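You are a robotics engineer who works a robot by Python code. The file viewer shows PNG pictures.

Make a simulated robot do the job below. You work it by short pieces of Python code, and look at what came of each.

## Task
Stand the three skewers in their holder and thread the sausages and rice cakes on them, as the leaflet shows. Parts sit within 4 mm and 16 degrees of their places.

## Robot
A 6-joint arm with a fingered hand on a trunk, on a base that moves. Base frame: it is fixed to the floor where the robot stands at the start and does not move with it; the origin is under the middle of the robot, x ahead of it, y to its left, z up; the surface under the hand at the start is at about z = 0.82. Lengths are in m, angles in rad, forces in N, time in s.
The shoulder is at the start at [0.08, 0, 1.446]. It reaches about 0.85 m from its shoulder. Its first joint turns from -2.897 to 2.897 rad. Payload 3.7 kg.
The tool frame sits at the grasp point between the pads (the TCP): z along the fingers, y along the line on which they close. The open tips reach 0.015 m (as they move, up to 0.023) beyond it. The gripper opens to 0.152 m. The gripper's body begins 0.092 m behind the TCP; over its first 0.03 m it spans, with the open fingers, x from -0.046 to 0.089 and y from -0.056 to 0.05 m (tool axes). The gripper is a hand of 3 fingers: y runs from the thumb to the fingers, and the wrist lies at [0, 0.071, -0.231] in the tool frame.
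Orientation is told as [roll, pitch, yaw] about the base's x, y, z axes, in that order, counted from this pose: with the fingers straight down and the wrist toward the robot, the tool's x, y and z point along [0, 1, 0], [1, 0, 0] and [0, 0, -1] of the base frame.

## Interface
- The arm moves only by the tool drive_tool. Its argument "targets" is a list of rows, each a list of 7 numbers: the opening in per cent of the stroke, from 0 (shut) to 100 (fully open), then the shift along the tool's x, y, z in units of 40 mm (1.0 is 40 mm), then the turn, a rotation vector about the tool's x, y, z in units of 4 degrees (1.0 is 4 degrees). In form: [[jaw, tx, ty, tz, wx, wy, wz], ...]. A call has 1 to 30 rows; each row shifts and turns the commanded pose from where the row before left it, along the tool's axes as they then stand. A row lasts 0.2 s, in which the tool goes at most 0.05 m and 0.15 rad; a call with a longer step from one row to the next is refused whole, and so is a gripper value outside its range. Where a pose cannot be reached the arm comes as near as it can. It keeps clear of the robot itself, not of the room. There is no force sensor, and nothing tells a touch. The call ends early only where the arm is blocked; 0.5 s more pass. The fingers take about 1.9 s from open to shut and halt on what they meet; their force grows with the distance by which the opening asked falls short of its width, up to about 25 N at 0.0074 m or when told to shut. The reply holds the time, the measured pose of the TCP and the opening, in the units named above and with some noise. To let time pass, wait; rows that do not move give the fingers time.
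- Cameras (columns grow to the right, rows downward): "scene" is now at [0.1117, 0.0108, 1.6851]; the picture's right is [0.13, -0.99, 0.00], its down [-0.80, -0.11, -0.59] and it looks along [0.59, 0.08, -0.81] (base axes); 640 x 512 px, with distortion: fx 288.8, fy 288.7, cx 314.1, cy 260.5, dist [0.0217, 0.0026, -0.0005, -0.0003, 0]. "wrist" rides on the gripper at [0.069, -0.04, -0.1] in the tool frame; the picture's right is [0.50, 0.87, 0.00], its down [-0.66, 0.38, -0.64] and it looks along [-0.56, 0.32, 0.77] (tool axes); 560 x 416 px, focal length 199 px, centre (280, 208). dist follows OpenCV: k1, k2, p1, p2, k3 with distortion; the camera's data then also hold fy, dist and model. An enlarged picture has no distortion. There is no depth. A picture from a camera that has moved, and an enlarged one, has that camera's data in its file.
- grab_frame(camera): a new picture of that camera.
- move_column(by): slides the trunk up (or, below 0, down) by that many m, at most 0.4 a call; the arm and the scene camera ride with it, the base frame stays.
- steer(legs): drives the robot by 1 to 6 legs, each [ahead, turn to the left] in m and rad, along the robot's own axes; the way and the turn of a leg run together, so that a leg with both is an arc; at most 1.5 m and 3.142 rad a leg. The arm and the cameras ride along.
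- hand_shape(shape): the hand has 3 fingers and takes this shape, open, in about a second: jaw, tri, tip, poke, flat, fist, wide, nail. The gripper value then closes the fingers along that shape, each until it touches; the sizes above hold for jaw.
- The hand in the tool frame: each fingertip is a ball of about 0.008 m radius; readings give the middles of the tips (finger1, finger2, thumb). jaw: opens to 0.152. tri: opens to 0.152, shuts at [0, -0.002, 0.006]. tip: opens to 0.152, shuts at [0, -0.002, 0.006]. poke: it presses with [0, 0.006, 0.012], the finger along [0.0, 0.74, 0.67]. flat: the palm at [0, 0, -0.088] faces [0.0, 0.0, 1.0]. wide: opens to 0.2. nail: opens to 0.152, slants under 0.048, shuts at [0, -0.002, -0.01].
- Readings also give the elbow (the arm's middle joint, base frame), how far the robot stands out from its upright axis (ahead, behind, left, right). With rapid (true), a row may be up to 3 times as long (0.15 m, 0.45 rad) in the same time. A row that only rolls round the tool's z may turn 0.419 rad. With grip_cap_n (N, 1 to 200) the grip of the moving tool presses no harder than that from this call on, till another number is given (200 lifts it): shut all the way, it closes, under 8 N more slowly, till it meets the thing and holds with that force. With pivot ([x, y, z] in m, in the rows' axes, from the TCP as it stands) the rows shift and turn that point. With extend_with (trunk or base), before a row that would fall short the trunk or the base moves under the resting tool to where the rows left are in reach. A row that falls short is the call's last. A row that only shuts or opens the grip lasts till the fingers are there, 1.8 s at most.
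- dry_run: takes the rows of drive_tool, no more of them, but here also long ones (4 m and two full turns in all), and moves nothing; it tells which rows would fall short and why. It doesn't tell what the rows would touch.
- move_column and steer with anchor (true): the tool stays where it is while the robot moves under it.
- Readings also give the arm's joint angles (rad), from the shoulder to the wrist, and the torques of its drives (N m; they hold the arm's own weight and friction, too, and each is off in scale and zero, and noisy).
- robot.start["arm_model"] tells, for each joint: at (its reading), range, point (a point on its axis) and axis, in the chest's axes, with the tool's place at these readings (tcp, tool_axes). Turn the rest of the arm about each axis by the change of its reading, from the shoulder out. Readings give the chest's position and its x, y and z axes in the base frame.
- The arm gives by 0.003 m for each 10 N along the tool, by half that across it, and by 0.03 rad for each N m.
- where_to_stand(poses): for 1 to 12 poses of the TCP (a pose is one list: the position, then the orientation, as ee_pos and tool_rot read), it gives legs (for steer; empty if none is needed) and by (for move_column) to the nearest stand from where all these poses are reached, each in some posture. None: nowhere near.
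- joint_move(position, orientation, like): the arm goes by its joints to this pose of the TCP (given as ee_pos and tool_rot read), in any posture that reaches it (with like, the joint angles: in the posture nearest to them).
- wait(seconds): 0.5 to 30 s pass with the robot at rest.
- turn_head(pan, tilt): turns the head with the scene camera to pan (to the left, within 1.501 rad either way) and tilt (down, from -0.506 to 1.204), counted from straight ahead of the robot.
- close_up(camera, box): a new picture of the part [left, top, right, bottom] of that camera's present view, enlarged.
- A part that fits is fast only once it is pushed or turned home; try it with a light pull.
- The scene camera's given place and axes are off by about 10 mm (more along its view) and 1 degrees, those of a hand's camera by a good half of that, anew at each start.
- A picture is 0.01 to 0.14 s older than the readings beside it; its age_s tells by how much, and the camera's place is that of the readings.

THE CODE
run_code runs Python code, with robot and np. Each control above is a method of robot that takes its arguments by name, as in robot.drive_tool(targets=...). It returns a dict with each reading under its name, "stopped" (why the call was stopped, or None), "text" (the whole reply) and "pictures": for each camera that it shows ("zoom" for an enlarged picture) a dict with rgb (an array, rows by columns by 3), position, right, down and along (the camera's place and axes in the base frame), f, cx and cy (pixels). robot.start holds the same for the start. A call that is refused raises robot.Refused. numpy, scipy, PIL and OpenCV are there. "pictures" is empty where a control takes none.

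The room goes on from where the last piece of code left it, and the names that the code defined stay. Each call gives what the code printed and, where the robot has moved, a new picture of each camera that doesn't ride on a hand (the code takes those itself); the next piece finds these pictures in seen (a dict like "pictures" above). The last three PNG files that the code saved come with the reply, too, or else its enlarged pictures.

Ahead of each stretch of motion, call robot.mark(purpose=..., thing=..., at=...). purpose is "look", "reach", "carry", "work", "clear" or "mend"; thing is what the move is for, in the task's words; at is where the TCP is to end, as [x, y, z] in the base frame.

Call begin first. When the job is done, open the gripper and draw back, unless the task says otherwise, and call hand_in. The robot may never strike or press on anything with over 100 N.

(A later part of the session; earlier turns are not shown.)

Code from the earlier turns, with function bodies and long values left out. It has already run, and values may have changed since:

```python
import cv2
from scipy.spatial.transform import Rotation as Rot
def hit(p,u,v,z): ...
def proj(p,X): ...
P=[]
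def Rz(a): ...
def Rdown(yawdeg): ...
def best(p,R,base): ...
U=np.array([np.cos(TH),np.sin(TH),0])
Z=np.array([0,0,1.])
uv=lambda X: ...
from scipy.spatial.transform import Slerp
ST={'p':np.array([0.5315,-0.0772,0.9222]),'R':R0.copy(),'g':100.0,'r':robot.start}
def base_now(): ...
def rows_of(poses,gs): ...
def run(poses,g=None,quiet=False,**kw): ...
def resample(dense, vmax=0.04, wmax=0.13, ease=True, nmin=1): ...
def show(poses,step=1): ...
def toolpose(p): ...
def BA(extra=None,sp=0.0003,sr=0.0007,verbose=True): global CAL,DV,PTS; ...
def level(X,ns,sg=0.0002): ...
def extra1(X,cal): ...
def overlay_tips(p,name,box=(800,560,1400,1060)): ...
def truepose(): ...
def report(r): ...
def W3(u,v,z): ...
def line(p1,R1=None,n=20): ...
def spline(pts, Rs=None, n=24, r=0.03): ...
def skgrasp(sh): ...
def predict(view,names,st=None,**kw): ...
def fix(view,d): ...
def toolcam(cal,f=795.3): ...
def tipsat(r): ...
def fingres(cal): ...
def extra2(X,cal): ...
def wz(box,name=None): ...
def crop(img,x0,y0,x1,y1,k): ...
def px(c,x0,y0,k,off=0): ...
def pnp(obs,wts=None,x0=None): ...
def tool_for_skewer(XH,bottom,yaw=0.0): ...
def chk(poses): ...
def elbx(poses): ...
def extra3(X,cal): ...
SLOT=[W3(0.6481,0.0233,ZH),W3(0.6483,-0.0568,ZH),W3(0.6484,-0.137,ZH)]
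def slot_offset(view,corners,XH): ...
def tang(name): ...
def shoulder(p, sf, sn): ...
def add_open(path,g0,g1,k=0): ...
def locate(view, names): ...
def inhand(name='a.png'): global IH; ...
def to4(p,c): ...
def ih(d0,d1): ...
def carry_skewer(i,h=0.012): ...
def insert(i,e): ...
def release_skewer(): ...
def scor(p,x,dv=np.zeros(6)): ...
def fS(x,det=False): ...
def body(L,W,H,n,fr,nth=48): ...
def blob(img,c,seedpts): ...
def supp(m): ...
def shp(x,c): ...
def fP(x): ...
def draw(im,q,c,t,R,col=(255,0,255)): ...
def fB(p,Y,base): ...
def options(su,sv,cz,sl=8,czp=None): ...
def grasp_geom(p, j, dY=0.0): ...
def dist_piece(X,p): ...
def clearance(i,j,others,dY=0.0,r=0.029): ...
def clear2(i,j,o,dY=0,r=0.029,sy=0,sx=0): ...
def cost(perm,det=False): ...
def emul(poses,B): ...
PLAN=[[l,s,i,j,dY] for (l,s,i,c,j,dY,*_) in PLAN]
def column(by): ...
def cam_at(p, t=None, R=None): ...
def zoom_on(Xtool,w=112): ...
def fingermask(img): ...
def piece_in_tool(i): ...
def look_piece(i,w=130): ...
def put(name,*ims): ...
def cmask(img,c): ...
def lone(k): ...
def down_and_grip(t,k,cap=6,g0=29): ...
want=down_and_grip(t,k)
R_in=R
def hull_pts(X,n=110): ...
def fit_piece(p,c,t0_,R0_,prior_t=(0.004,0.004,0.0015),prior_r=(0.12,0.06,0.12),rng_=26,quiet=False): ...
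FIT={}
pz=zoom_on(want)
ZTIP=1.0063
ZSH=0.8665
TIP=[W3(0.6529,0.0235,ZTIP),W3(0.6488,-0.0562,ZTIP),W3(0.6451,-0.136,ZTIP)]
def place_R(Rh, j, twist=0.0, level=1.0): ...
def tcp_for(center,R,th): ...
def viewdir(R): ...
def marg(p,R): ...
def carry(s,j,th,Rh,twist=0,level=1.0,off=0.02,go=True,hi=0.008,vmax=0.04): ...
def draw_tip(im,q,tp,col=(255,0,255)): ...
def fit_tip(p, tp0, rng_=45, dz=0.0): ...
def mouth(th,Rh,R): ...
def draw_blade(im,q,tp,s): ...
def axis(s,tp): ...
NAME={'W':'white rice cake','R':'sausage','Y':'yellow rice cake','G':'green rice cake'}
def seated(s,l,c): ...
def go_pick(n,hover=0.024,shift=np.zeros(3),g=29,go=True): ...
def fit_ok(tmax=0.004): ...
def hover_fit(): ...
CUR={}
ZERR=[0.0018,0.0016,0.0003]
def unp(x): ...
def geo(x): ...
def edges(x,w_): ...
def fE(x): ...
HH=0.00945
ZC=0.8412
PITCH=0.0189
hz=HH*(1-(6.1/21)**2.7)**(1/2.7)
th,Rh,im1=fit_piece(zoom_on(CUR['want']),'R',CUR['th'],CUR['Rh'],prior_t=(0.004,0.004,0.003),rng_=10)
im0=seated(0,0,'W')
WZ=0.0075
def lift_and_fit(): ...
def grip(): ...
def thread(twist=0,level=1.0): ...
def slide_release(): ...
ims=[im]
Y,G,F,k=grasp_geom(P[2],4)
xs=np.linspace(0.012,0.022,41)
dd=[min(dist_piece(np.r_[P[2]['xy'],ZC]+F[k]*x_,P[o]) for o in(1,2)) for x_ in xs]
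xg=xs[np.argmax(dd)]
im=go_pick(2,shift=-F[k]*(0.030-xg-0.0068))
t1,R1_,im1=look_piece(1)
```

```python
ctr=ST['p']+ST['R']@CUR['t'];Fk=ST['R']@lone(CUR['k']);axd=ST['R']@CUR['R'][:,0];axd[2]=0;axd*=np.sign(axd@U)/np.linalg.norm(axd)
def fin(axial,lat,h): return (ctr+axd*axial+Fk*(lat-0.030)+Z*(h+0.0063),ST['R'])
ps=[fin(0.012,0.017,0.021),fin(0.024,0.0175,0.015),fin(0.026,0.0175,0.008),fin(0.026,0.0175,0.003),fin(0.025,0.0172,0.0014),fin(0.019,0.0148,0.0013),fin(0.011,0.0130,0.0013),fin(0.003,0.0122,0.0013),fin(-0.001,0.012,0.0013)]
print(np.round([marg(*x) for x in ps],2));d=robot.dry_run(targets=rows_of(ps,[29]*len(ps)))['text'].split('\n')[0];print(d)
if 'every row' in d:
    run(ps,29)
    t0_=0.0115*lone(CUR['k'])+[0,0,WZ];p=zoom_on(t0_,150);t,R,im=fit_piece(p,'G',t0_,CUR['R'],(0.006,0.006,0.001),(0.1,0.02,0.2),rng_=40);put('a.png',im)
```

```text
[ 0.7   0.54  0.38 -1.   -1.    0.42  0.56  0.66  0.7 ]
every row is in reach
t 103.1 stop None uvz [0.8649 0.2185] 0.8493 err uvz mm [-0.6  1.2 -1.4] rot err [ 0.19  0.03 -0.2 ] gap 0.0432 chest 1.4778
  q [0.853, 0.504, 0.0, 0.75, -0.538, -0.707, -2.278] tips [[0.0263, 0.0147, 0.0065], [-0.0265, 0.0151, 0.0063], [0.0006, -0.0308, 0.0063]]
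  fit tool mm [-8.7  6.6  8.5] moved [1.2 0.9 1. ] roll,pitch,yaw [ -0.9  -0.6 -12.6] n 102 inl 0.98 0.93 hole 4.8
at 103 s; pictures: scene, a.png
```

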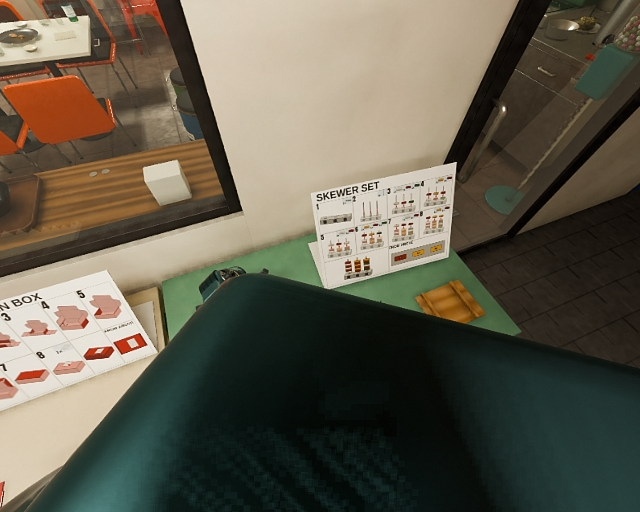

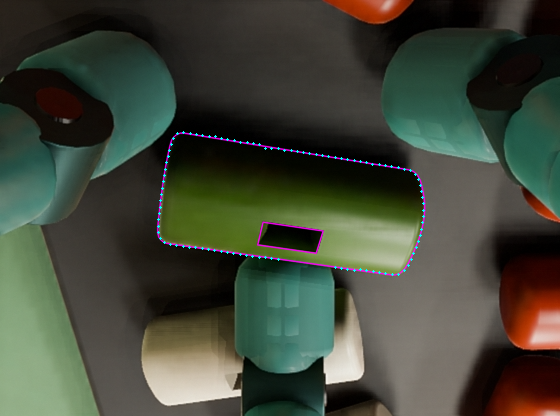

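```python
k=CUR['k'];piv=ST['p']+ST['R']@(0.030*lone(k));D=Rz(np.radians(-8));R1=D@ST['R'];p1=piv+D@(ST['p']-piv)
tt=R1.T@(ST['p']+ST['R']@t-p1);axt=np.cross([0,0,1],lone(k));p1=p1+R1@(axt*(tt@axt))-0.0006*Z;print(tt,tt@axt)
run([(p1,R1)]*3,[29,29,0],grip_cap_n=6,quiet=True)
ims=[lift_and_fit()]
if fit_ok(0.006) and carry(CUR['s'],CUR['j'],CUR['th'],CUR['Rh'],off=0.012): ims+=hover_fit()
put('a.png',*ims)
```

```text
[-0.0101  0.0043  0.0085] 0.001278631607110073
  gap 0.0226 [[0.0123, 0.0061, 0.005], [-0.0235, 0.0135, 0.0065], [0.0004, -0.0157, 0.0038]]
  fit tool mm [-9.3  5.4  8.5] moved [-3.4  2.   1. ] roll,pitch,yaw [-4.1  1.8 -0.8] n 50 inl 0.9 0.79 hole 4.8
rows 17 min margin 0.06 end 0.3 tilt 4.5
nearest skewer while low 0.162
t 110.0 stop None uvz [ 0.6468 -0.1364] 1.0318 err uvz mm [ 1.1 -0.7  0.4] rot err [-0.2   0.09  0.11] gap 0.0226 chest 1.4778
  q [1.693, 0.398, 0.0, 1.635, -0.648, -1.705, -2.021] tips [[0.0123, 0.0061, 0.005], [-0.0235, 0.0135, 0.0065], [0.0004, -0.0157, 0.0038]]
  fit tool mm [-9.2  4.8  8. ] moved [ 0.1 -0.6 -0.5] roll,pitch,yaw [ 0.2 -0.6  0.1] n 45 inl 0.91 1.0 hole 4.6
  tip uv [ 0.6447 -0.1369] shift mm [-0.4 -0.9] score 0.33
at 110 s; pictures: scene, a.png
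```

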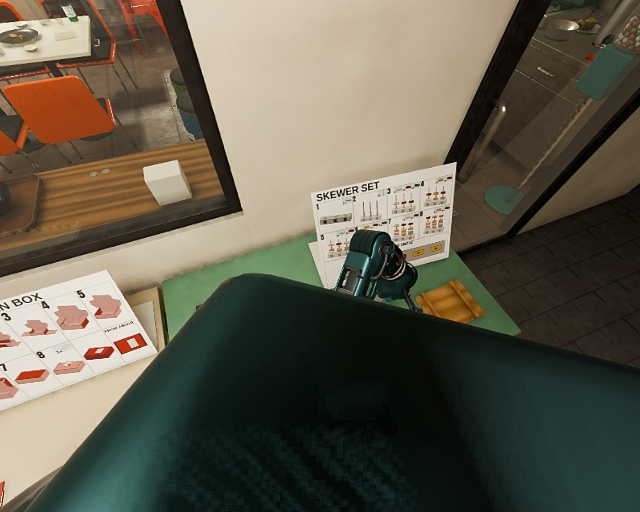

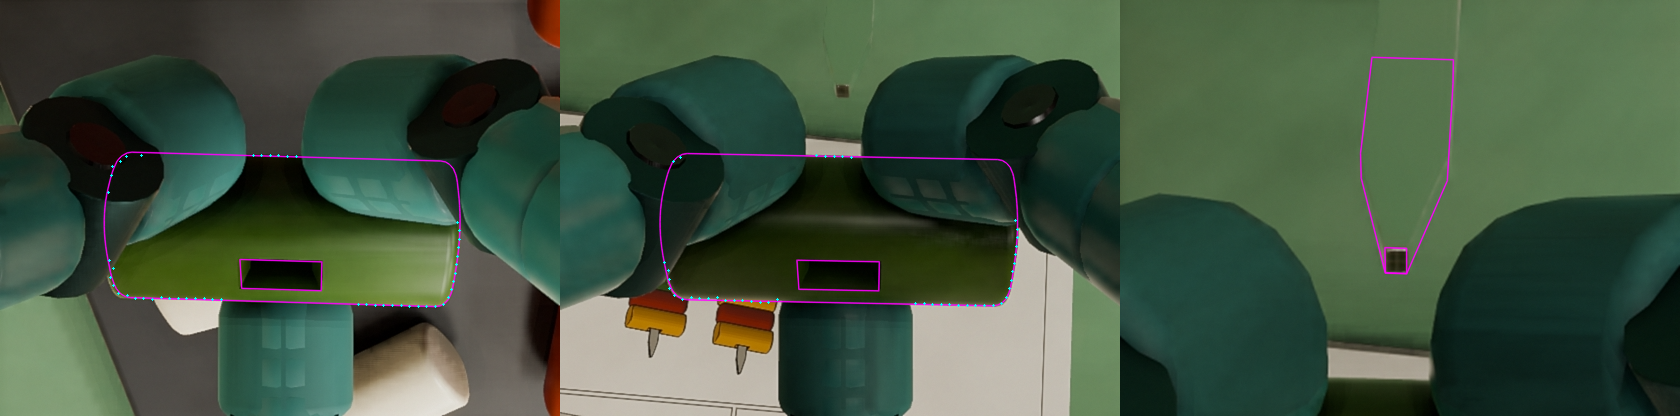

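```python
im=thread();ims=[im]
if im is not None and CUR['ok']: ims.append(slide_release())
put('a.png',*ims)
```

```text
thread margins [0.3  0.3  0.3  0.3  0.31 0.32 0.34 0.36 0.38]
  fit tool mm [-8.9  4.3  7. ] moved [ 0.3 -0.5 -1. ] roll,pitch,yaw [ 2.3 -1.9 -0.1] n 43 inl 0.86 0.96 hole 4.8
  seated uvz [ 0.6475 -0.1366] 0.8748 expected 0.876 fit [0.99 0.64]
at 115 s; pictures: scene, a.png
```

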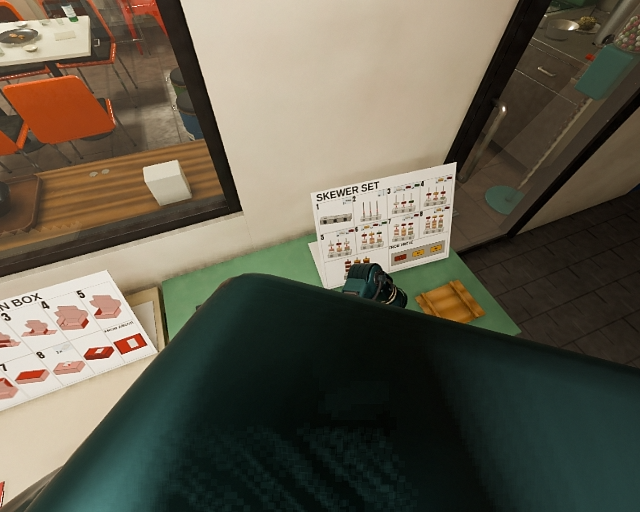

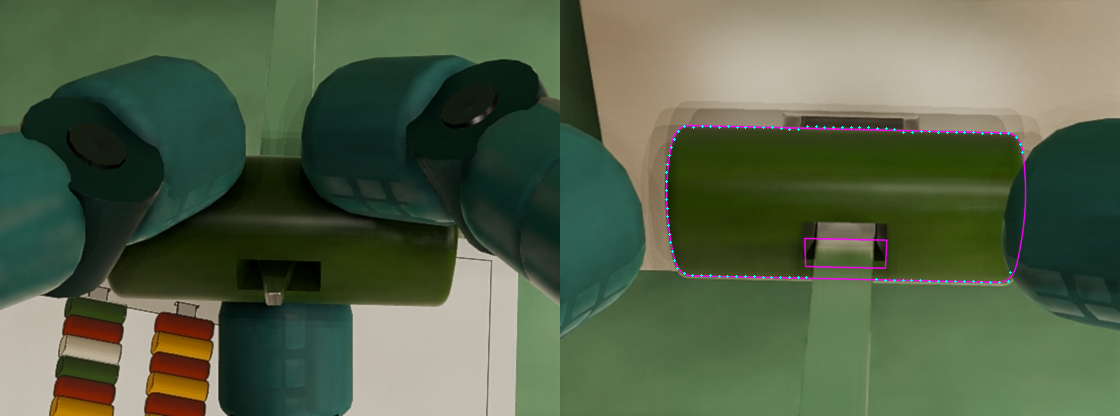

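```python
def fetch(n,shift=np.zeros(3),twist=0,level=1.0,name='b.png'):
    ima=go_pick(n,shift=shift)
    if ima is None: return
    ims=[ima]
    if fit_ok():
        grip();imh=lift_and_fit()
        if fit_ok(0.006) and carry(CUR['s'],CUR['j'],CUR['th'],CUR['Rh'],twist,level,off=0.012 if CUR['j']%3==1 else 0.022): ims+=hover_fit()
        else: ims.append(imh)
    put(name,*ims)
fetch(3)
```

```text
pick 7 rows 15 min margin 0.26
  fit tool mm [ 6.5  2.7 33.2] moved [ 0.6 -0.7  1.6] roll,pitch,yaw [ 0.   0.3 -0.7] n 104 inl 0.98 0.79 hole 4.8
  gap 0.0289 [[0.0203, 0.0105, 0.0052], [-0.0145, 0.0095, 0.0038], [-0.0001, -0.0206, 0.005]]
  fit tool mm [5.6 2.  5.8] moved [-0.3 -1.4 -1.7] roll,pitch,yaw [-0.9 -0.5 -2.8] n 71 inl 0.97 0.71 hole 4.8
rows 8 min margin 0.31 end 0.31 tilt 1.0
nearest skewer while low 0.135
t 123.6 stop None uvz [0.6681 0.0457] 1.0303 err uvz mm [-0.7  1.2  0.9] rot err [ 0.22  0.19 -0.33] gap 0.0295 chest 1.4778
  q [1.339, 0.059, 0.0, 2.126, -0.363, -1.58, -2.697] tips [[0.0191, 0.011, 0.0047], [-0.0161, 0.0093, 0.0047], [0.0001, -0.0185, 0.0042]]
  fit tool mm [4.4 1.5 5.3] moved [-1.2 -0.5 -0.5] roll,pitch,yaw [0.8 1.1 3. ] n 65 inl 0.92 0.93 hole 4.8
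  tip uv [0.6486 0.0217] shift mm [-4.3 -1.8] score 0.48
at 124 s; pictures: scene, b.png
```

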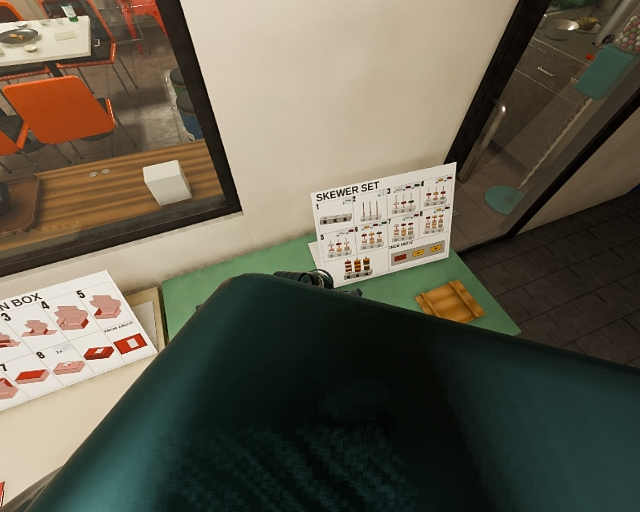

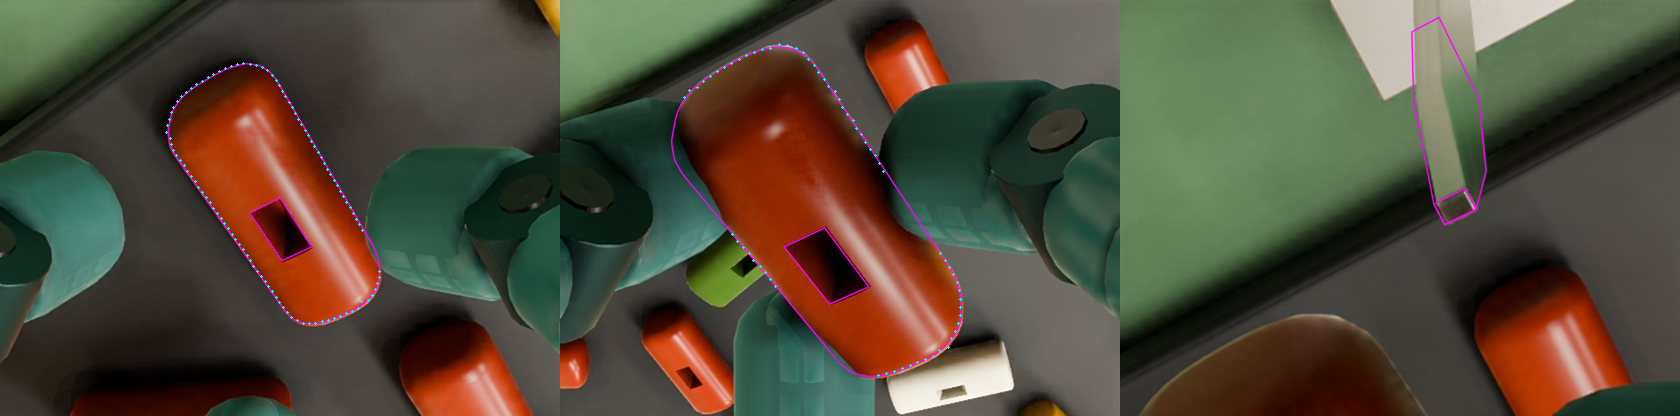

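```python
def step(n,twist0=0,level0=1.0,**kw):
    im=thread(twist0,level0)
    if im is None: return
    ims=[im]
    if CUR['ok']: ims.append(slide_release())
    put('a.png',*ims)
    if CUR['ok'] and n is not None: fetch(n,**kw)
step(4)
```

```text
thread margins [0.31 0.31 0.3  0.3  0.3  0.3  0.31 0.31 0.32 0.33]
  fit tool mm [4.6 1.6 5.4] moved [0.2 0.1 0.1] roll,pitch,yaw [ 0.5 -0.2  0.7] n 65 inl 0.97 0.96 hole 4.8
  seated uvz [0.6488 0.0225] 0.8962 expected 0.8948 fit [0.87 0.75]
pick 15 rows 12 min margin -0.01
  fit tool mm [ 7.3  2.  30.9] moved [ 1.4 -1.4 -0.7] roll,pitch,yaw [ 0.8 -0.1  0.7] n 105 inl 0.93 0.96 hole 4.7
  gap 0.0262 [[0.0204, 0.0123, 0.0063], [-0.0126, 0.0069, 0.0035], [-0.0006, -0.017, 0.0041]]
  fit tool mm [4.7 4.3 7.3] moved [-1.2  0.9 -0.2] roll,pitch,yaw [-0.6 -4.   2.7] n 70 inl 0.87 0.79 hole 4.4
rows 11 min margin 0.05 end 0.25 tilt 4.0
nearest skewer while low 0.101
t 137.2 stop None uvz [ 0.6661 -0.0378] 1.0302 err uvz mm [-1.   0.9 -0.9] rot err [-0.01  0.22  0.03] gap 0.026 chest 1.4778
  q [1.522, 0.152, 0.0, 1.988, -0.354, -1.466, -2.768] tips [[0.0204, 0.0123, 0.0063], [-0.0126, 0.0069, 0.0035], [-0.0006, -0.017, 0.0041]]
  fit tool mm [4.5 4.5 7.3] moved [-0.2  0.2  0.1] roll,pitch,yaw [-0.2  0.8 -0.2] n 71 inl 0.89 0.86 hole 4.8
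  tip uv [ 0.6529 -0.0565] shift mm [ 4.  -0.3] score 0.31
at 137 s; pictures: scene, a.png, b.png
```

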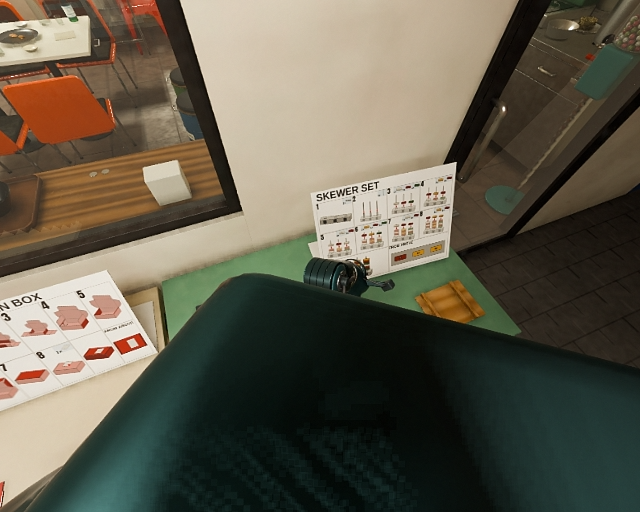

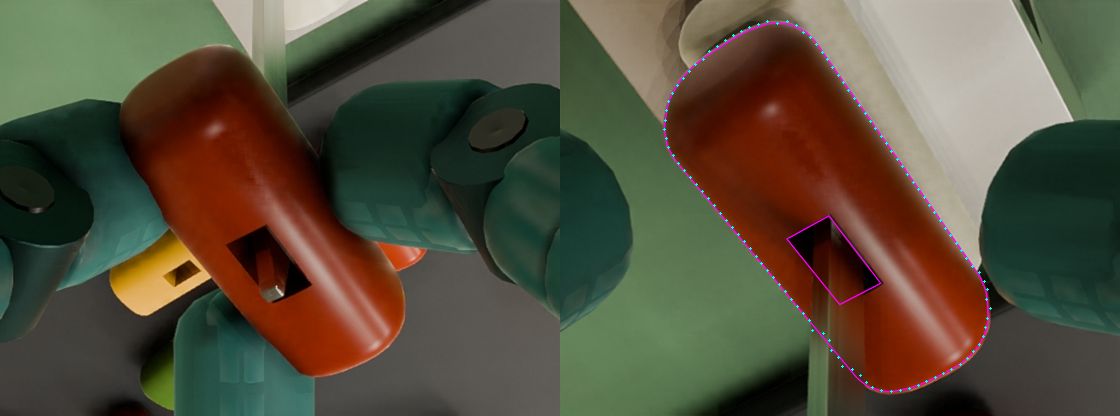

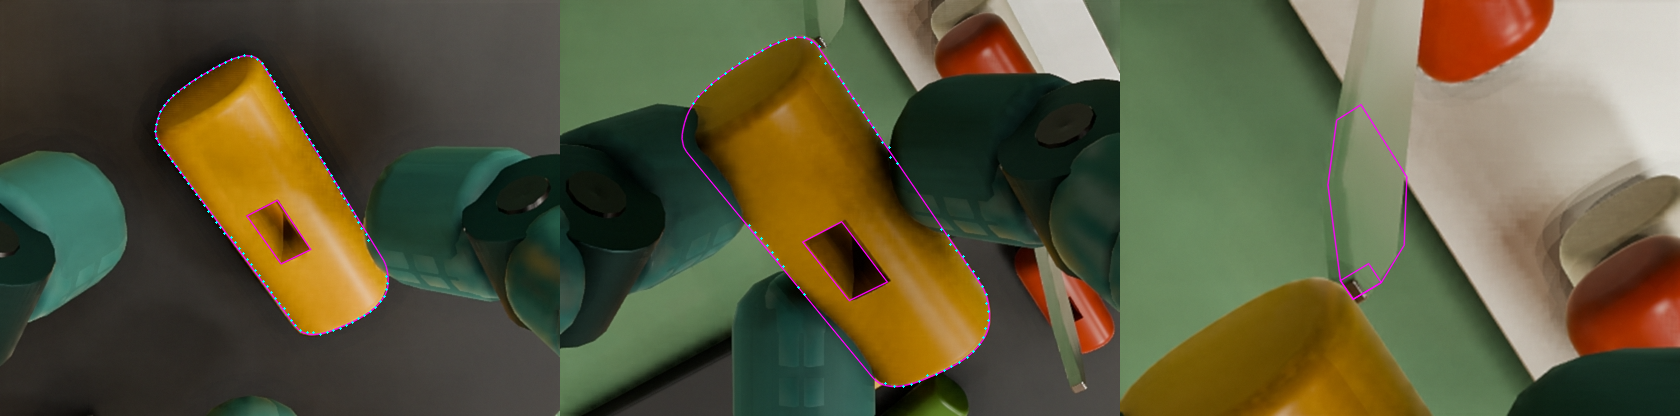

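```python
def nudge_tip(du,dv_):
    q=cam_at(CUR['pt']);tp=hit(q,*(proj(q,CUR['tp'])+[du,dv_]),CUR['tp'][2]);CUR['tp']=tp;print(uv(tp))
    im=np.ascontiguousarray(CUR['pt']['rgb']).copy();draw_tip(im,q,tp);c=proj(q,tp).astype(int)
    put('a.png',*[cv2.resize(x[max(c[1]-170,0):c[1]+40,c[0]-90:c[0]+90],None,fx=2.5,fy=2.5,interpolation=cv2.INTER_CUBIC) for x in(CUR['pt']['rgb'],im)])
nudge_tip(-14,12)
```

```text
[ 0.6544 -0.0562]
at 137 s; pictures: a.png
```

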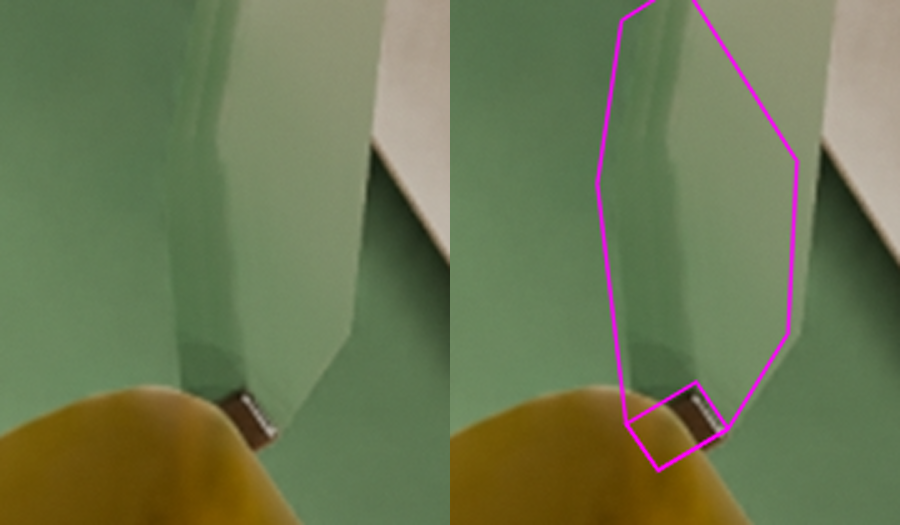

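```python
nudge_tip(1,2)
BIAS=[W3(0,-0.0006,0),W3(0.0003,0,0),W3(0,0.0002,0)]
def slide_release(gopen=29):
    s,l,th,Rh,tp=CUR['s'],CUR['l'],CUR['th'],CUR['Rh'],CUR['tp'];R2=place_R(Rh,CUR['j'],0,CUR['level'])
    c0=ST['p']+ST['R']@th;zc=max(ZSH+HH+l*PITCH+0.0008+CUR['dz'],0.9275+(R2@th)[2]);c1_=np.r_[(SLOT[s]+BIAS[s])[:2],zc];D=c0[2]-zc;sl=Slerp([0,1],Rot.from_matrix([ST['R'],R2]))
    n=int(np.ceil(D/0.018))+1;fr=0.5-0.5*np.cos(np.pi*(np.arange(1,n+1)+0.3)/(n+0.3));ps=[]
    for f_ in fr: R=sl(min(1,f_*2)).as_matrix();ps.append((c0+(c1_-c0)*f_-R@th,R))
    run(ps,quiet=True);robot.mark(purpose='clear',thing=NAME[CUR['c']],at=[*ST['p'][:2],1.04]);run([(ST['p'],ST['R'])],gopen,quiet=True)
    TIP[s]=np.r_[SLOT[s][:2],ZTIP];return seated(s,l,CUR['c'])
def fetch(n,shift=np.zeros(3),twist=0,level=1.0,name='b.png'):
    ima=go_pick(n,shift=shift)
    if ima is None: return
    ims=[ima]
    if fit_ok():
        grip();imh=lift_and_fit()
        if fit_ok(0.006) and carry(CUR['s'],CUR['j'],CUR['th'],CUR['Rh'],twist,level,off=0.014 if CUR['j']%3==1 else 0.028): ims+=hover_fit()
        else: ims.append(imh)
    put(name,*ims)
def hover_fit():
    s=CUR['s'];th,Rh,im1=fit_piece(zoom_on(CUR['want']),CUR['c'],CUR['th'],CUR['Rh'],rng_=14);CUR.update(th=th,Rh=Rh)
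    ez=(truepose()[0]-ST['p'])[2];ZERR.append(ez);dz=-(0.5*ez+0.5*np.mean(ZERR))
    pt=zoom_on(ST['R'].T@(TIP[s]-0.008*Z-ST['p']),60);tp,im=fit_tip(pt,TIP[s],rng_=80,dz=dz);CUR.update(tp=tp,pt=pt,dz=dz);return im1,im
step(5)
```

```text
[ 0.6544 -0.056 ]
  thread margins [0.23 0.21 0.2  0.2  0.2  0.21 0.21 0.22 0.23]
  fit tool mm [4.2 4.3 7.1] moved [-0.3 -0.2 -0.2] roll,pitch,yaw [-3.4  0.3  0. ] n 70 inl 0.87 0.71 hole 4.8
  seated uvz [ 0.65   -0.0573] 0.8959 expected 0.8948 fit [0.93 0.79]
pick 3 rows 14 min margin 0.16
  fit tool mm [-8.1  5.4 32.4] moved [-2.2  2.   0.8] roll,pitch,yaw [ 2.1 -0.1 -2.2] n 92 inl 0.93 0.79 hole 4.8
  gap 0.0282 [[0.0163, 0.0093, 0.005], [-0.0202, 0.0123, 0.0056], [0.0002, -0.0184, 0.0059]]
  fit tool mm [-7.2  2.8  6.6] moved [-1.3 -0.6 -0.9] roll,pitch,yaw [2.8 1.7 3.5] n 51 inl 0.98 0.79 hole 4.8
rows 15 min margin -0.04 end 0.23 tilt 3.3
nearest skewer while low 0.173
would fall short: row 9 (row 9: joint 5 at its end (1 is at the shoulder); short by 0.039 m and 0.087 rad; another posture of the arm reaches the last pose; with extend_with the robot looks for a place from which the rows are in reach)
[0.856 0.161] 0.905 [ -0.  -0. 131.] [ 0.91  0.5   0.    0.98 -0.65 -1.17 -1.92] 0.84
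[0.825 0.147] 0.952 [ -1.  -1. 117.] [ 0.93  0.42  0.    1.29 -0.65 -1.49 -1.87] 0.51
[0.794 0.133] 0.999 [ -1.  -1. 102.] [ 0.97  0.39  0.    1.52 -0.69 -1.78 -1.82] 0.22
[0.746 0.108] 1.03 [-1. -2. 90.] [ 1.04  0.32  0.    1.75 -0.74 -1.99 -1.84] 0.02
[0.68  0.067] 1.037 [-1. -2. 82.] [ 1.19  0.21  0.    1.96 -0.76 -2.05 -1.91] -0.04
[ 0.674 -0.01 ] 1.038 [-2. -3. 76.] [ 1.41  0.29  0.    1.85 -0.72 -1.96 -1.96] 0.05
[ 0.671 -0.089] 1.038 [-1. -3. 71.] [ 1.58  0.41  0.    1.65 -0.67 -1.86 -1.96] 0.15
[ 0.651 -0.136] 1.03 [-1. -3. 68.] [ 1.69  0.46  0.    1.54 -0.64 -1.78 -1.97] 0.23
at 148 s; pictures: scene, a.png, b.png
```

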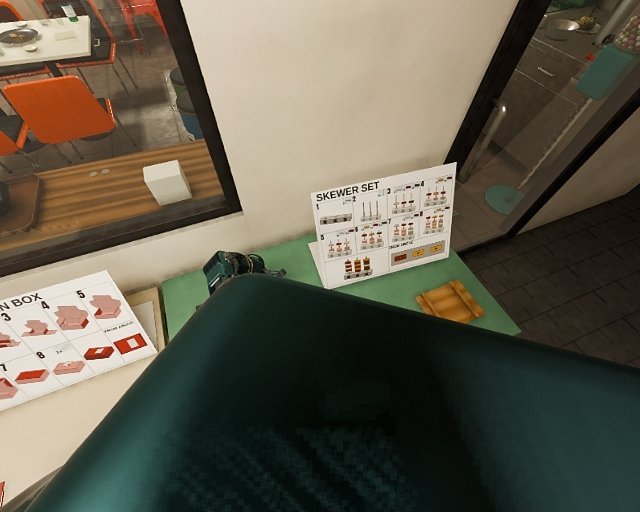

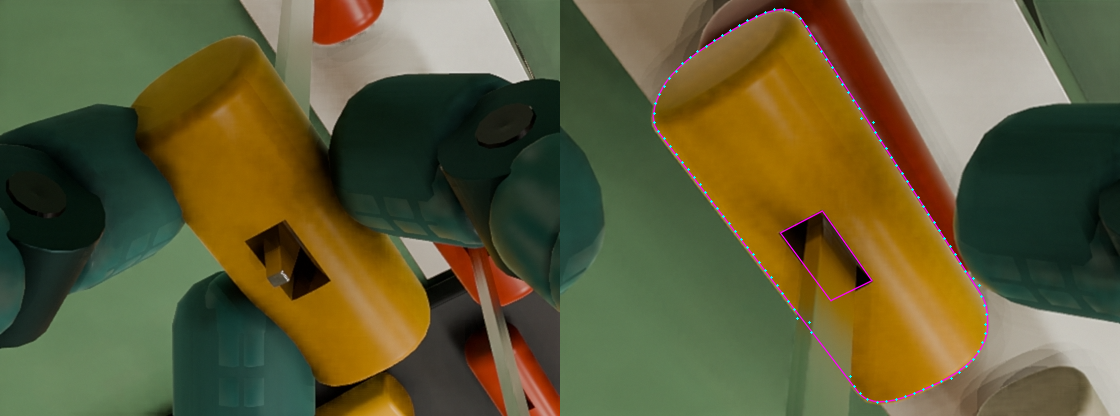

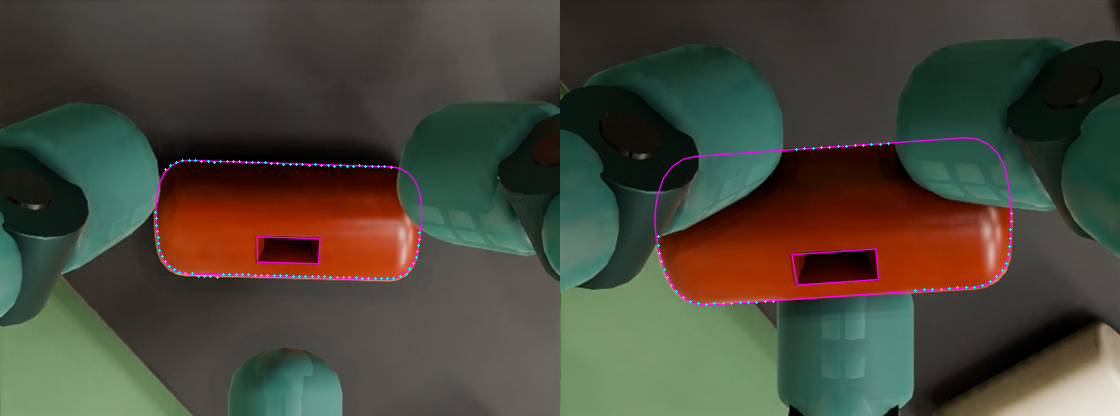

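```python
def relax(dense,want=0.09):
    dense=dense[::max(1,len(dense)//80)]+[dense[-1]];n=len(dense);m0,m1=marg(*dense[0]),marg(*dense[-1]);dl=np.zeros(n)
    for a_,(p,R) in enumerate(dense):
        w=min(want,m1+0.5*(n-1-a_)/n,m0+0.5*a_/n)-0.002;q,m=best(p,R,base_now())
        if m>=w or q is None: continue
        sg=1 if q[5]<-1.85 else -1
        for d in np.arange(1,50,1.0):
            if marg(p,Rz(np.radians(sg*d))@R)>=w: dl[a_]=sg*d;break
    if np.abs(dl).max()>0:
        idx=np.arange(n);sg=np.sign(dl[np.abs(dl).argmax()]);a=np.abs(dl);pk=a.argmax()
        env=np.max([a[k]*np.where(idx<=k,(idx/max(k,1))**1.3,((n-1-idx)/max(n-1-k,1))**1.3) for k in range(n)],0);dl=sg*env;dl[0]=dl[-1]=0
    return [(p,Rz(np.radians(d))@R) for (p,R),d in zip(dense,dl)]
_spline=spline
def carry(s,j,th,Rh,twist=0,level=1.0,off=0.02,go=True,hi=0.008,vmax=0.04):
    R1=place_R(Rh,j,twist,level);c1_=TIP[s]+Z*(HH+0.0075)+off*viewdir(R1);p1=tcp_for(c1_,R1,th)
    sl=Slerp([0,1],Rot.from_matrix([ST['R'],R1]));p0=ST['p'];u0,v0=uv(p0);u1,v1=uv(p1);zt=p1[2]+(hi if s>0 else 0.002)
    vm=0.105;um=0.5*(u0+0.69) if u0>0.69 else 0.67
    pts=[W3(um,min(vm+0.02,max(v0-0.02,vm)),zt-0.012),W3(max(u1,0.675),0.07,zt)];fr=[0.55,0.72]
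    if s>0: pts.append(W3(max(u1,0.672),v1+0.035,zt));fr.append(0.93)
    elif v1>0.04: pts=pts[:1]
    pts.append(p1);fr=fr[:len(pts)-1]+[1.0]
    path=resample(relax(spline(pts,[sl(x).as_matrix() for x in fr],r=0.04)),vmax=vmax,wmax=0.13)
    ms=np.array([marg(*x) for x in path]);print('carry rows',len(path),'min margin',ms.min().round(2),'end',ms[-1].round(2),'tilt',np.degrees(np.arccos(-R1[2,2])).round(1))
    pc=np.array([p+R@th for p,R in path]);near=min(min(np.linalg.norm((c_-tp)[:2]) for tp in TIP) if c_[2]<ZTIP+HH+0.005 else 1 for c_ in pc)
    d=robot.dry_run(targets=rows_of(path,[0]*len(path)))['text'].split('\n')[0]
    if 'every row' not in d or near<0.06 or not go: print(d,near);show(path,2);return False
    run(path,quiet=True);return True
def go_pick(n,hover=0.024,shift=np.zeros(3),g=29,go=True):
    l,s,i,j,dY=PLAN[n];Y,G,F,k=grasp_geom(P[i],j,dY);RG=Rdown(Y);G=G+shift
    p0=ST['p'];u0,v0=uv(p0);ug,vg=uv(G);sl=Slerp([0,1],Rot.from_matrix([ST['R'],RG]));ang=(Rot.from_matrix(ST['R']).inv()*Rot.from_matrix(RG)).magnitude()
    top=W3(u0+0.001,v0,1.04);f0=min(0.3,0.3/max(ang,0.01))
    pts=[top];fr=[f0];um=u0+(ug-u0)*(0.085-v0)/(vg-v0)*0.7
    pts.append(W3(um,0.085,1.03));fr.append(f0+(1-f0)*(0.35 if v0>0 else 0.55))
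    pts+=[G+Z*(hover+0.045),G+Z*hover];fr+=[1,1]
    path=resample(relax(spline(pts,[sl(x).as_matrix() for x in fr],r=0.03),0.06),vmax=0.04,wmax=0.13)
    ms=np.array([marg(*x) for x in path]+[marg(G,RG)]);print('pick',i,'rows',len(path),'min margin',ms.min().round(2))
    d=robot.dry_run(targets=rows_of(path+[(G,RG)],[g]*(len(path)+1)))['text'].split('\n')[0]
    if 'every row' not in d or not go: print(d);show(path,2);return None
    robot.mark(purpose='reach',thing=NAME[P[i]['c']],at=G.tolist())
    run(path,g,quiet=True);CUR.update(n=n,k=k,i=i,c=P[i]['c'],j=j,s=s,l=l,g=g)
    t,R,im=look_piece(i);CUR.update(t=t,R=R);return im
if carry(CUR['s'],CUR['j'],CUR['th'],CUR['Rh'],off=0.014): put('b.png',*hover_fit())
```

```text
carry rows 14 min margin 0.1 end 0.23 tilt 3.3
  fit tool mm [-7.3  2.7  6.7] moved [-0.1 -0.1  0.2] roll,pitch,yaw [-2.1 -1.   0.2] n 53 inl 0.81 0.79 hole 4.4
  tip uv [ 0.6418 -0.1362] shift mm [-2.9  0.7] score 0.32
at 152 s; pictures: scene, b.png
```

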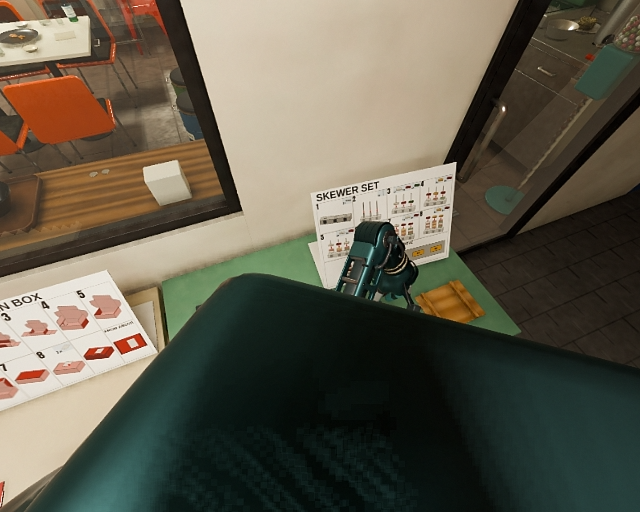

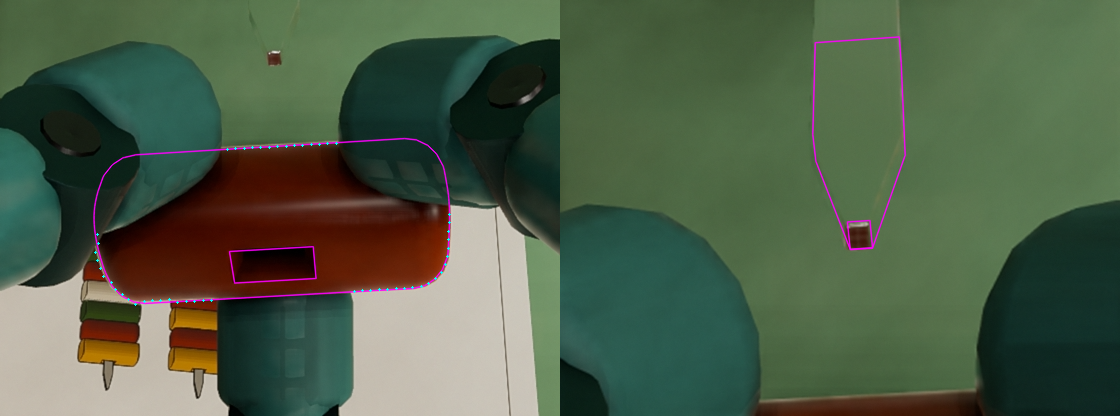

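```python
step(6,twist=10)
```

```text
thread margins [0.23 0.23 0.23 0.23 0.24 0.25 0.27 0.29 0.3 ]
  fit tool mm [-7.3  2.6  6.8] moved [ 0.1 -0.1  0.1] roll,pitch,yaw [-0.  -0.1 -0.8] n 53 inl 0.94 0.71 hole 4.7
  seated uvz [ 0.645 -0.136] 0.8951 expected 0.8948 fit [0.97 0.89]
pick 11 rows 16 min margin 0.3
  fit tool mm [-3.9  3.9 30.8] moved [ 2.   0.5 -0.8] roll,pitch,yaw [ 0.1 -0.1 -0.9] n 82 inl 1.0 0.82 hole 4.3
  gap 0.0242 [[0.012, 0.007, 0.0042], [-0.0224, 0.0129, 0.0066], [0.0005, -0.0157, 0.0041]]
  fit tool mm [-9.   3.1  8.6] moved [-3.1 -0.3  1.1] roll,pitch,yaw [-3.5  0.5 -1.6] n 49 inl 0.88 0.75 hole 4.4
carry rows 11 min margin 0.08 end 0.08 tilt 3.6
  fit tool mm [-9.4  3.3  8.9] moved [-0.4  0.2  0.4] roll,pitch,yaw [-0.   1.7  1.7] n 42 inl 0.95 0.79 hole 4.3
  tip uv [0.6478 0.0249] shift mm [-0.8  3.2] score 0.44
at 167 s; pictures: scene, a.png, b.png
```

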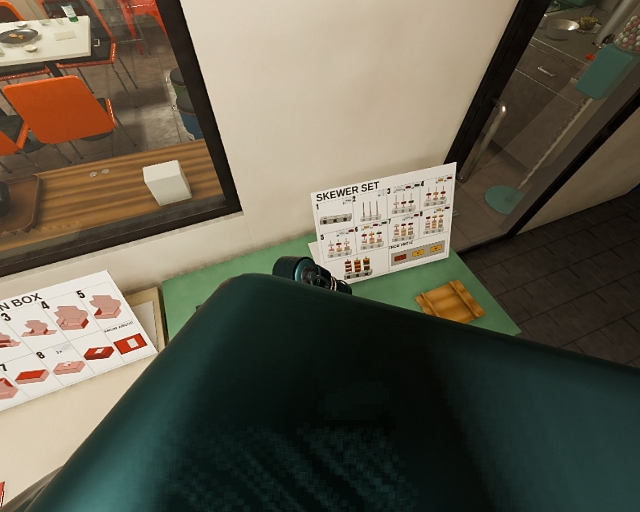

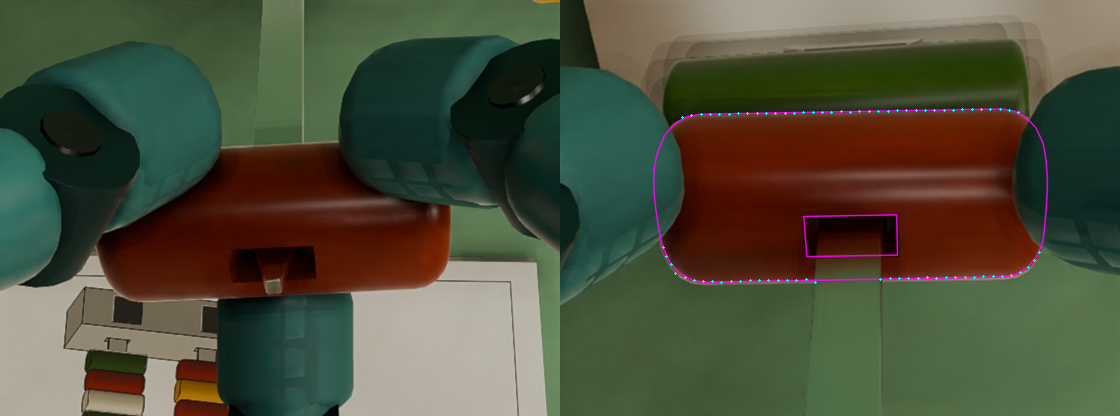

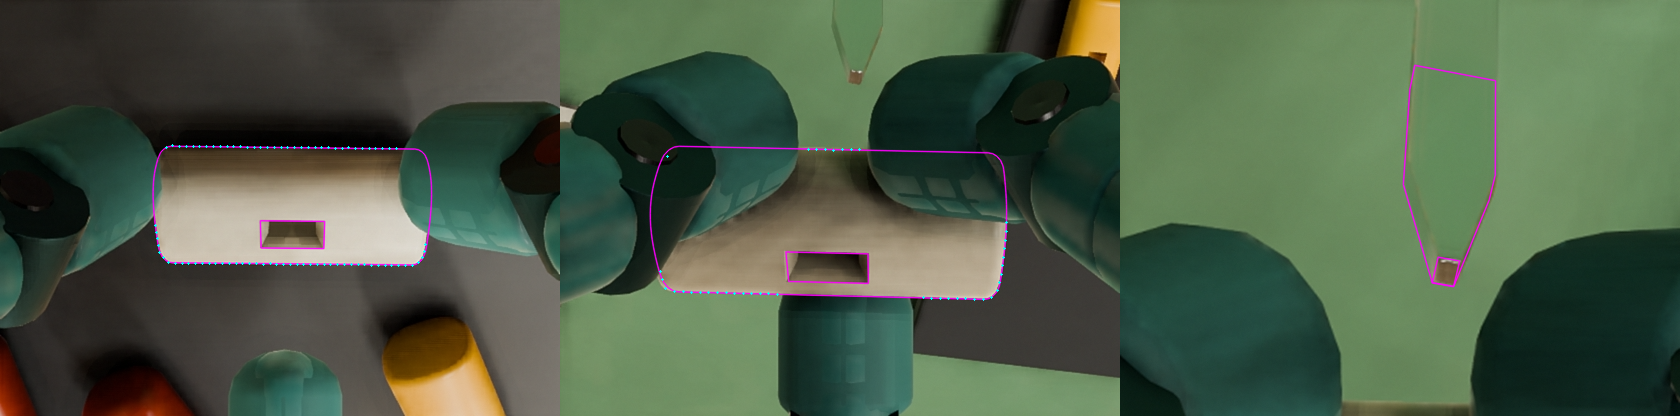

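```python
step(None,twist0=7)
def room(n,rs=(0.030,0.028),dYs=None,show_=True):
    l,s,i,j,dY=PLAN[n];left=[p[2] for p in PLAN[n:]];out=[]
    for r_ in rs:
      for d in (dYs or [dY]):
        Y,G,F,k=grasp_geom(P[i],j,d);ax_=np.cross(Z,F[k])
        for sy in np.arange(-0.005,0.0051,0.001):
          for sx in np.arange(-0.004,0.0041,0.002):
            Gs=G+sy*F[k]+sx*ax_;cl={o:min(dist_piece(Gs+f*(r_+t*0.49)+Z*(-0.0063+t),P[o])-0.0083 for f in F for t in(0,0.003,0.006,0.012)) for o in left if np.linalg.norm(P[o]['xy']-P[i]['xy'])<0.09}
            out.append((min(cl.values())-0.1*abs(sx),r_,d,sy,sx,{o:round(v*1000,1) for o,v in cl.items()},sy*F[k]+sx*ax_))
    out.sort(key=lambda x:-x[0])
    if show_:
        for o in out[:3]: print(o[1:6])
    return out[0]
rm=room(7)
```

```text
thread margins [0.08 0.06 0.06 0.06 0.07 0.08 0.09 0.09 0.1 ]
  fit tool mm [-9.   2.9  8.4] moved [ 0.4 -0.3 -0.5] roll,pitch,yaw [-0.4 -0.5 -0.5] n 44 inl 0.93 0.79 hole 4.5
  seated uvz [0.6482 0.023 ] 0.9139 expected 0.9138 fit [0.99 0.71]
(0.03, 0, np.float64(-0.002), np.float64(0.004), {8: np.float64(2.5), 12: np.float64(24.1), 4: np.float64(1.9), 5: np.float64(31.3)})
(0.028, 0, np.float64(0.0), np.float64(0.004), {8: np.float64(2.1), 12: np.float64(27.0), 4: np.float64(1.9), 5: np.float64(32.0)})
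(0.03, 0, np.float64(-0.003), np.float64(0.002), {8: np.float64(1.5), 12: np.float64(23.1), 4: np.float64(1.4), 5: np.float64(29.9)})
at 172 s; pictures: scene, a.png
```

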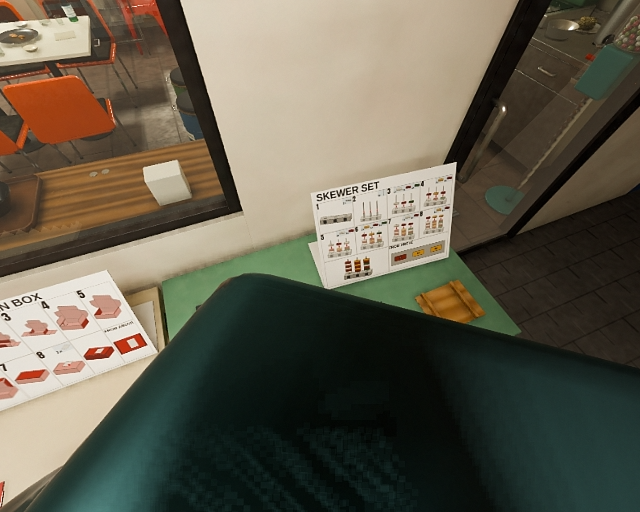

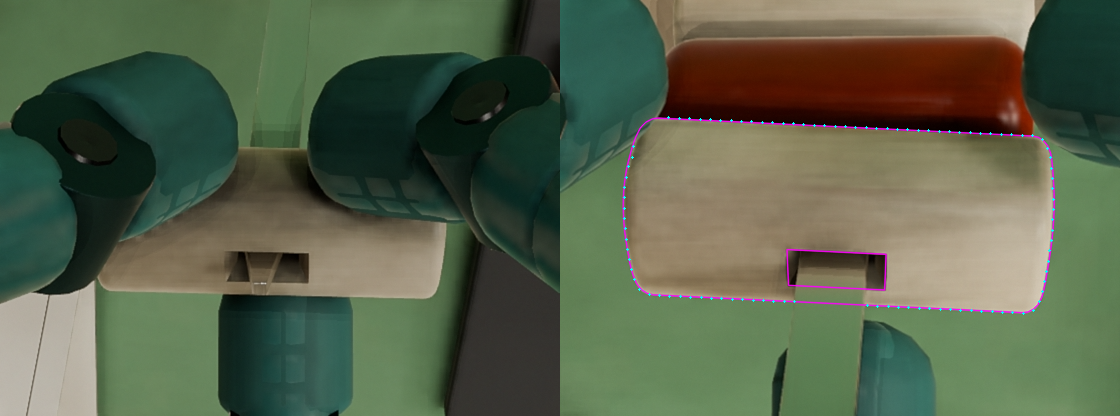

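```python
def grip(shift=np.zeros(3)):
    k=CUR['k'];want=0.0068*lone(k)+np.array([0,0,WZ]);G=ST['p']+ST['R']@(CUR['t']-want);R=ST['R'];Gs=G+shift;h=(ST['p']-G)[2]
    run([(Gs+Z*x,R) for x in(h*0.7,h*0.3,0.0015,0,0,0)],[CUR['g']]*5+[0],grip_cap_n=6,quiet=True)
def fetch(n,shift=np.zeros(3),twist=0,level=1.0,name='b.png'):
    ima=go_pick(n,shift=shift)
    if ima is None: return
    ims=[ima]
    if fit_ok():
        grip(shift);imh=lift_and_fit()
        if fit_ok(0.006) and carry(CUR['s'],CUR['j'],CUR['th'],CUR['Rh'],twist,level,off=0.014 if CUR['j']%3==1 else 0.028): ims+=hover_fit()
        else: ims.append(imh)
    put(name,*ims)
Y,G,F,k=grasp_geom(P[8],1)
fetch(7,shift=-0.0022*F[k]+0.002*np.cross(Z,F[k]))
```

```text
pick 8 rows 14 min margin 0.06
  fit tool mm [-9.   3.3 32.8] moved [-0.2  0.6  1.2] roll,pitch,yaw [ 0.4  2.1 -2.2] n 91 inl 0.96 0.93 hole 4.3
  gap 0.0247 [[0.0179, 0.0099, 0.0056], [-0.0194, 0.0115, 0.006], [0.0003, -0.017, 0.0049]]
  fit tool mm [-9.1  0.1  6.7] moved [-3.2 -3.3 -0.8] roll,pitch,yaw [1.2 1.5 7. ] n 55 inl 0.96 0.75 hole 4.4
carry rows 15 min margin 0.03 end 0.03 tilt 1.9
  fit tool mm [-9.2  0.2  6.8] moved [-0.1  0.1  0.2] roll,pitch,yaw [ 0.4 -2.3  0.3] n 48 inl 1.0 0.75 hole 4.6
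  tip uv [ 0.6549 -0.0574] shift mm [ 6.6 -0.6] score 0.35
at 182 s; pictures: scene, b.png
```

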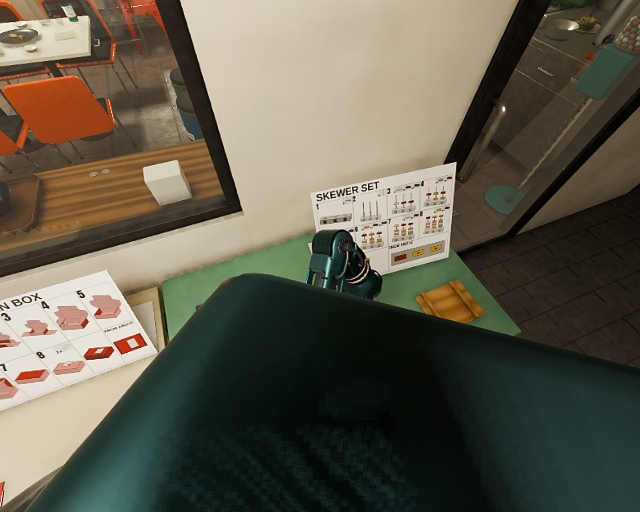

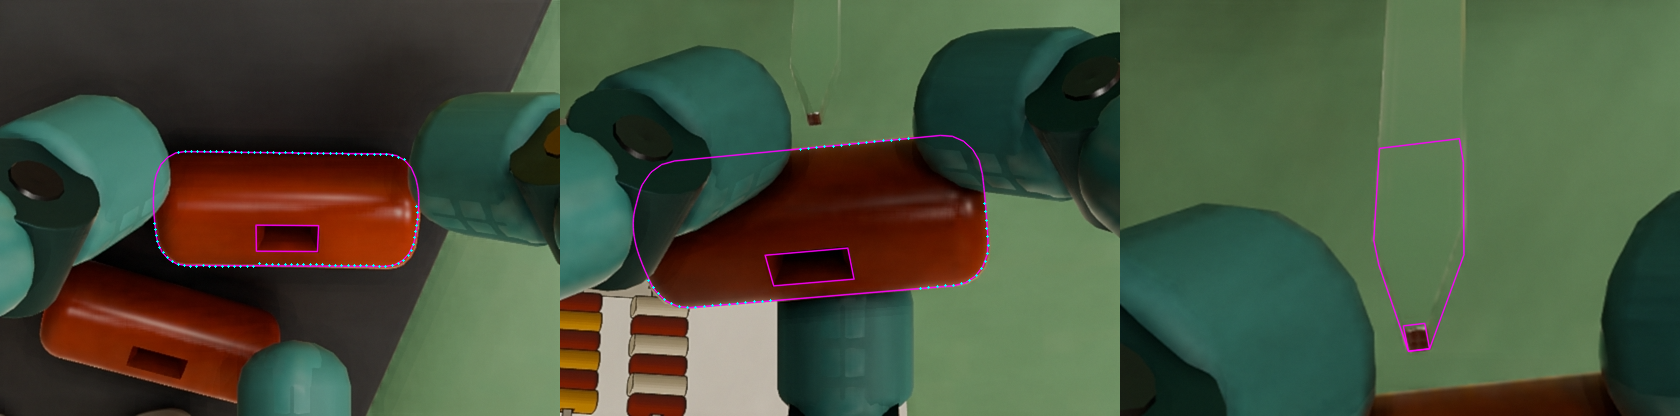

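```python
rm=room(8);step(8,twist0=4)
```

```text
(0.03, 0, np.float64(0.0), np.float64(0.0), {1: np.float64(3.6), 0: np.float64(9.3), 4: np.float64(49.8), 5: np.float64(23.3)})
(0.03, 0, np.float64(-0.001), np.float64(0.0), {1: np.float64(3.5), 0: np.float64(10.1), 4: np.float64(50.1), 5: np.float64(23.7)})
(0.03, 0, np.float64(-0.001), np.float64(0.002), {1: np.float64(3.5), 0: np.float64(9.5), 4: np.float64(48.2), 5: np.float64(22.0)})
  thread margins [0.09 0.09 0.1  0.11 0.12 0.14 0.15]
  fit tool mm [-9.1 -0.1  6.6] moved [ 0.1 -0.3 -0.2] roll,pitch,yaw [ 0.3 -0.2 -0.4] n 49 inl 0.98 0.79 hole 4.8
  seated uvz [ 0.647  -0.0575] 0.9157 expected 0.9138 fit [0.9  0.68]
pick 1 rows 19 min margin 0.19
  fit tool mm [-8.8  4.2 29.8] moved [-2.9  0.8 -1.8] roll,pitch,yaw [ 0.2 -0.   4.8] n 86 inl 1.0 0.89 hole 4.5
  gap 0.0246 [[0.0125, 0.0067, 0.0051], [-0.0214, 0.0125, 0.006], [-0.0012, -0.0155, 0.0043]]
  fit tool mm [-7.3  5.3  8.1] moved [-1.4  1.9  0.6] roll,pitch,yaw [-3.4 -0.3 -2.1] n 43 inl 0.93 0.79 hole 4.5
carry rows 17 min margin 0.14 end 0.29 tilt 3.4
  fit tool mm [-6.9  5.2  7.7] moved [ 0.4 -0.1 -0.5] roll,pitch,yaw [-0.6  1.5  2.3] n 47 inl 0.91 0.82 hole 4.4
  tip uv [ 0.6419 -0.1364] shift mm [-6.5  0.6] score 0.3
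at 199 s; pictures: scene, a.png, b.png
```

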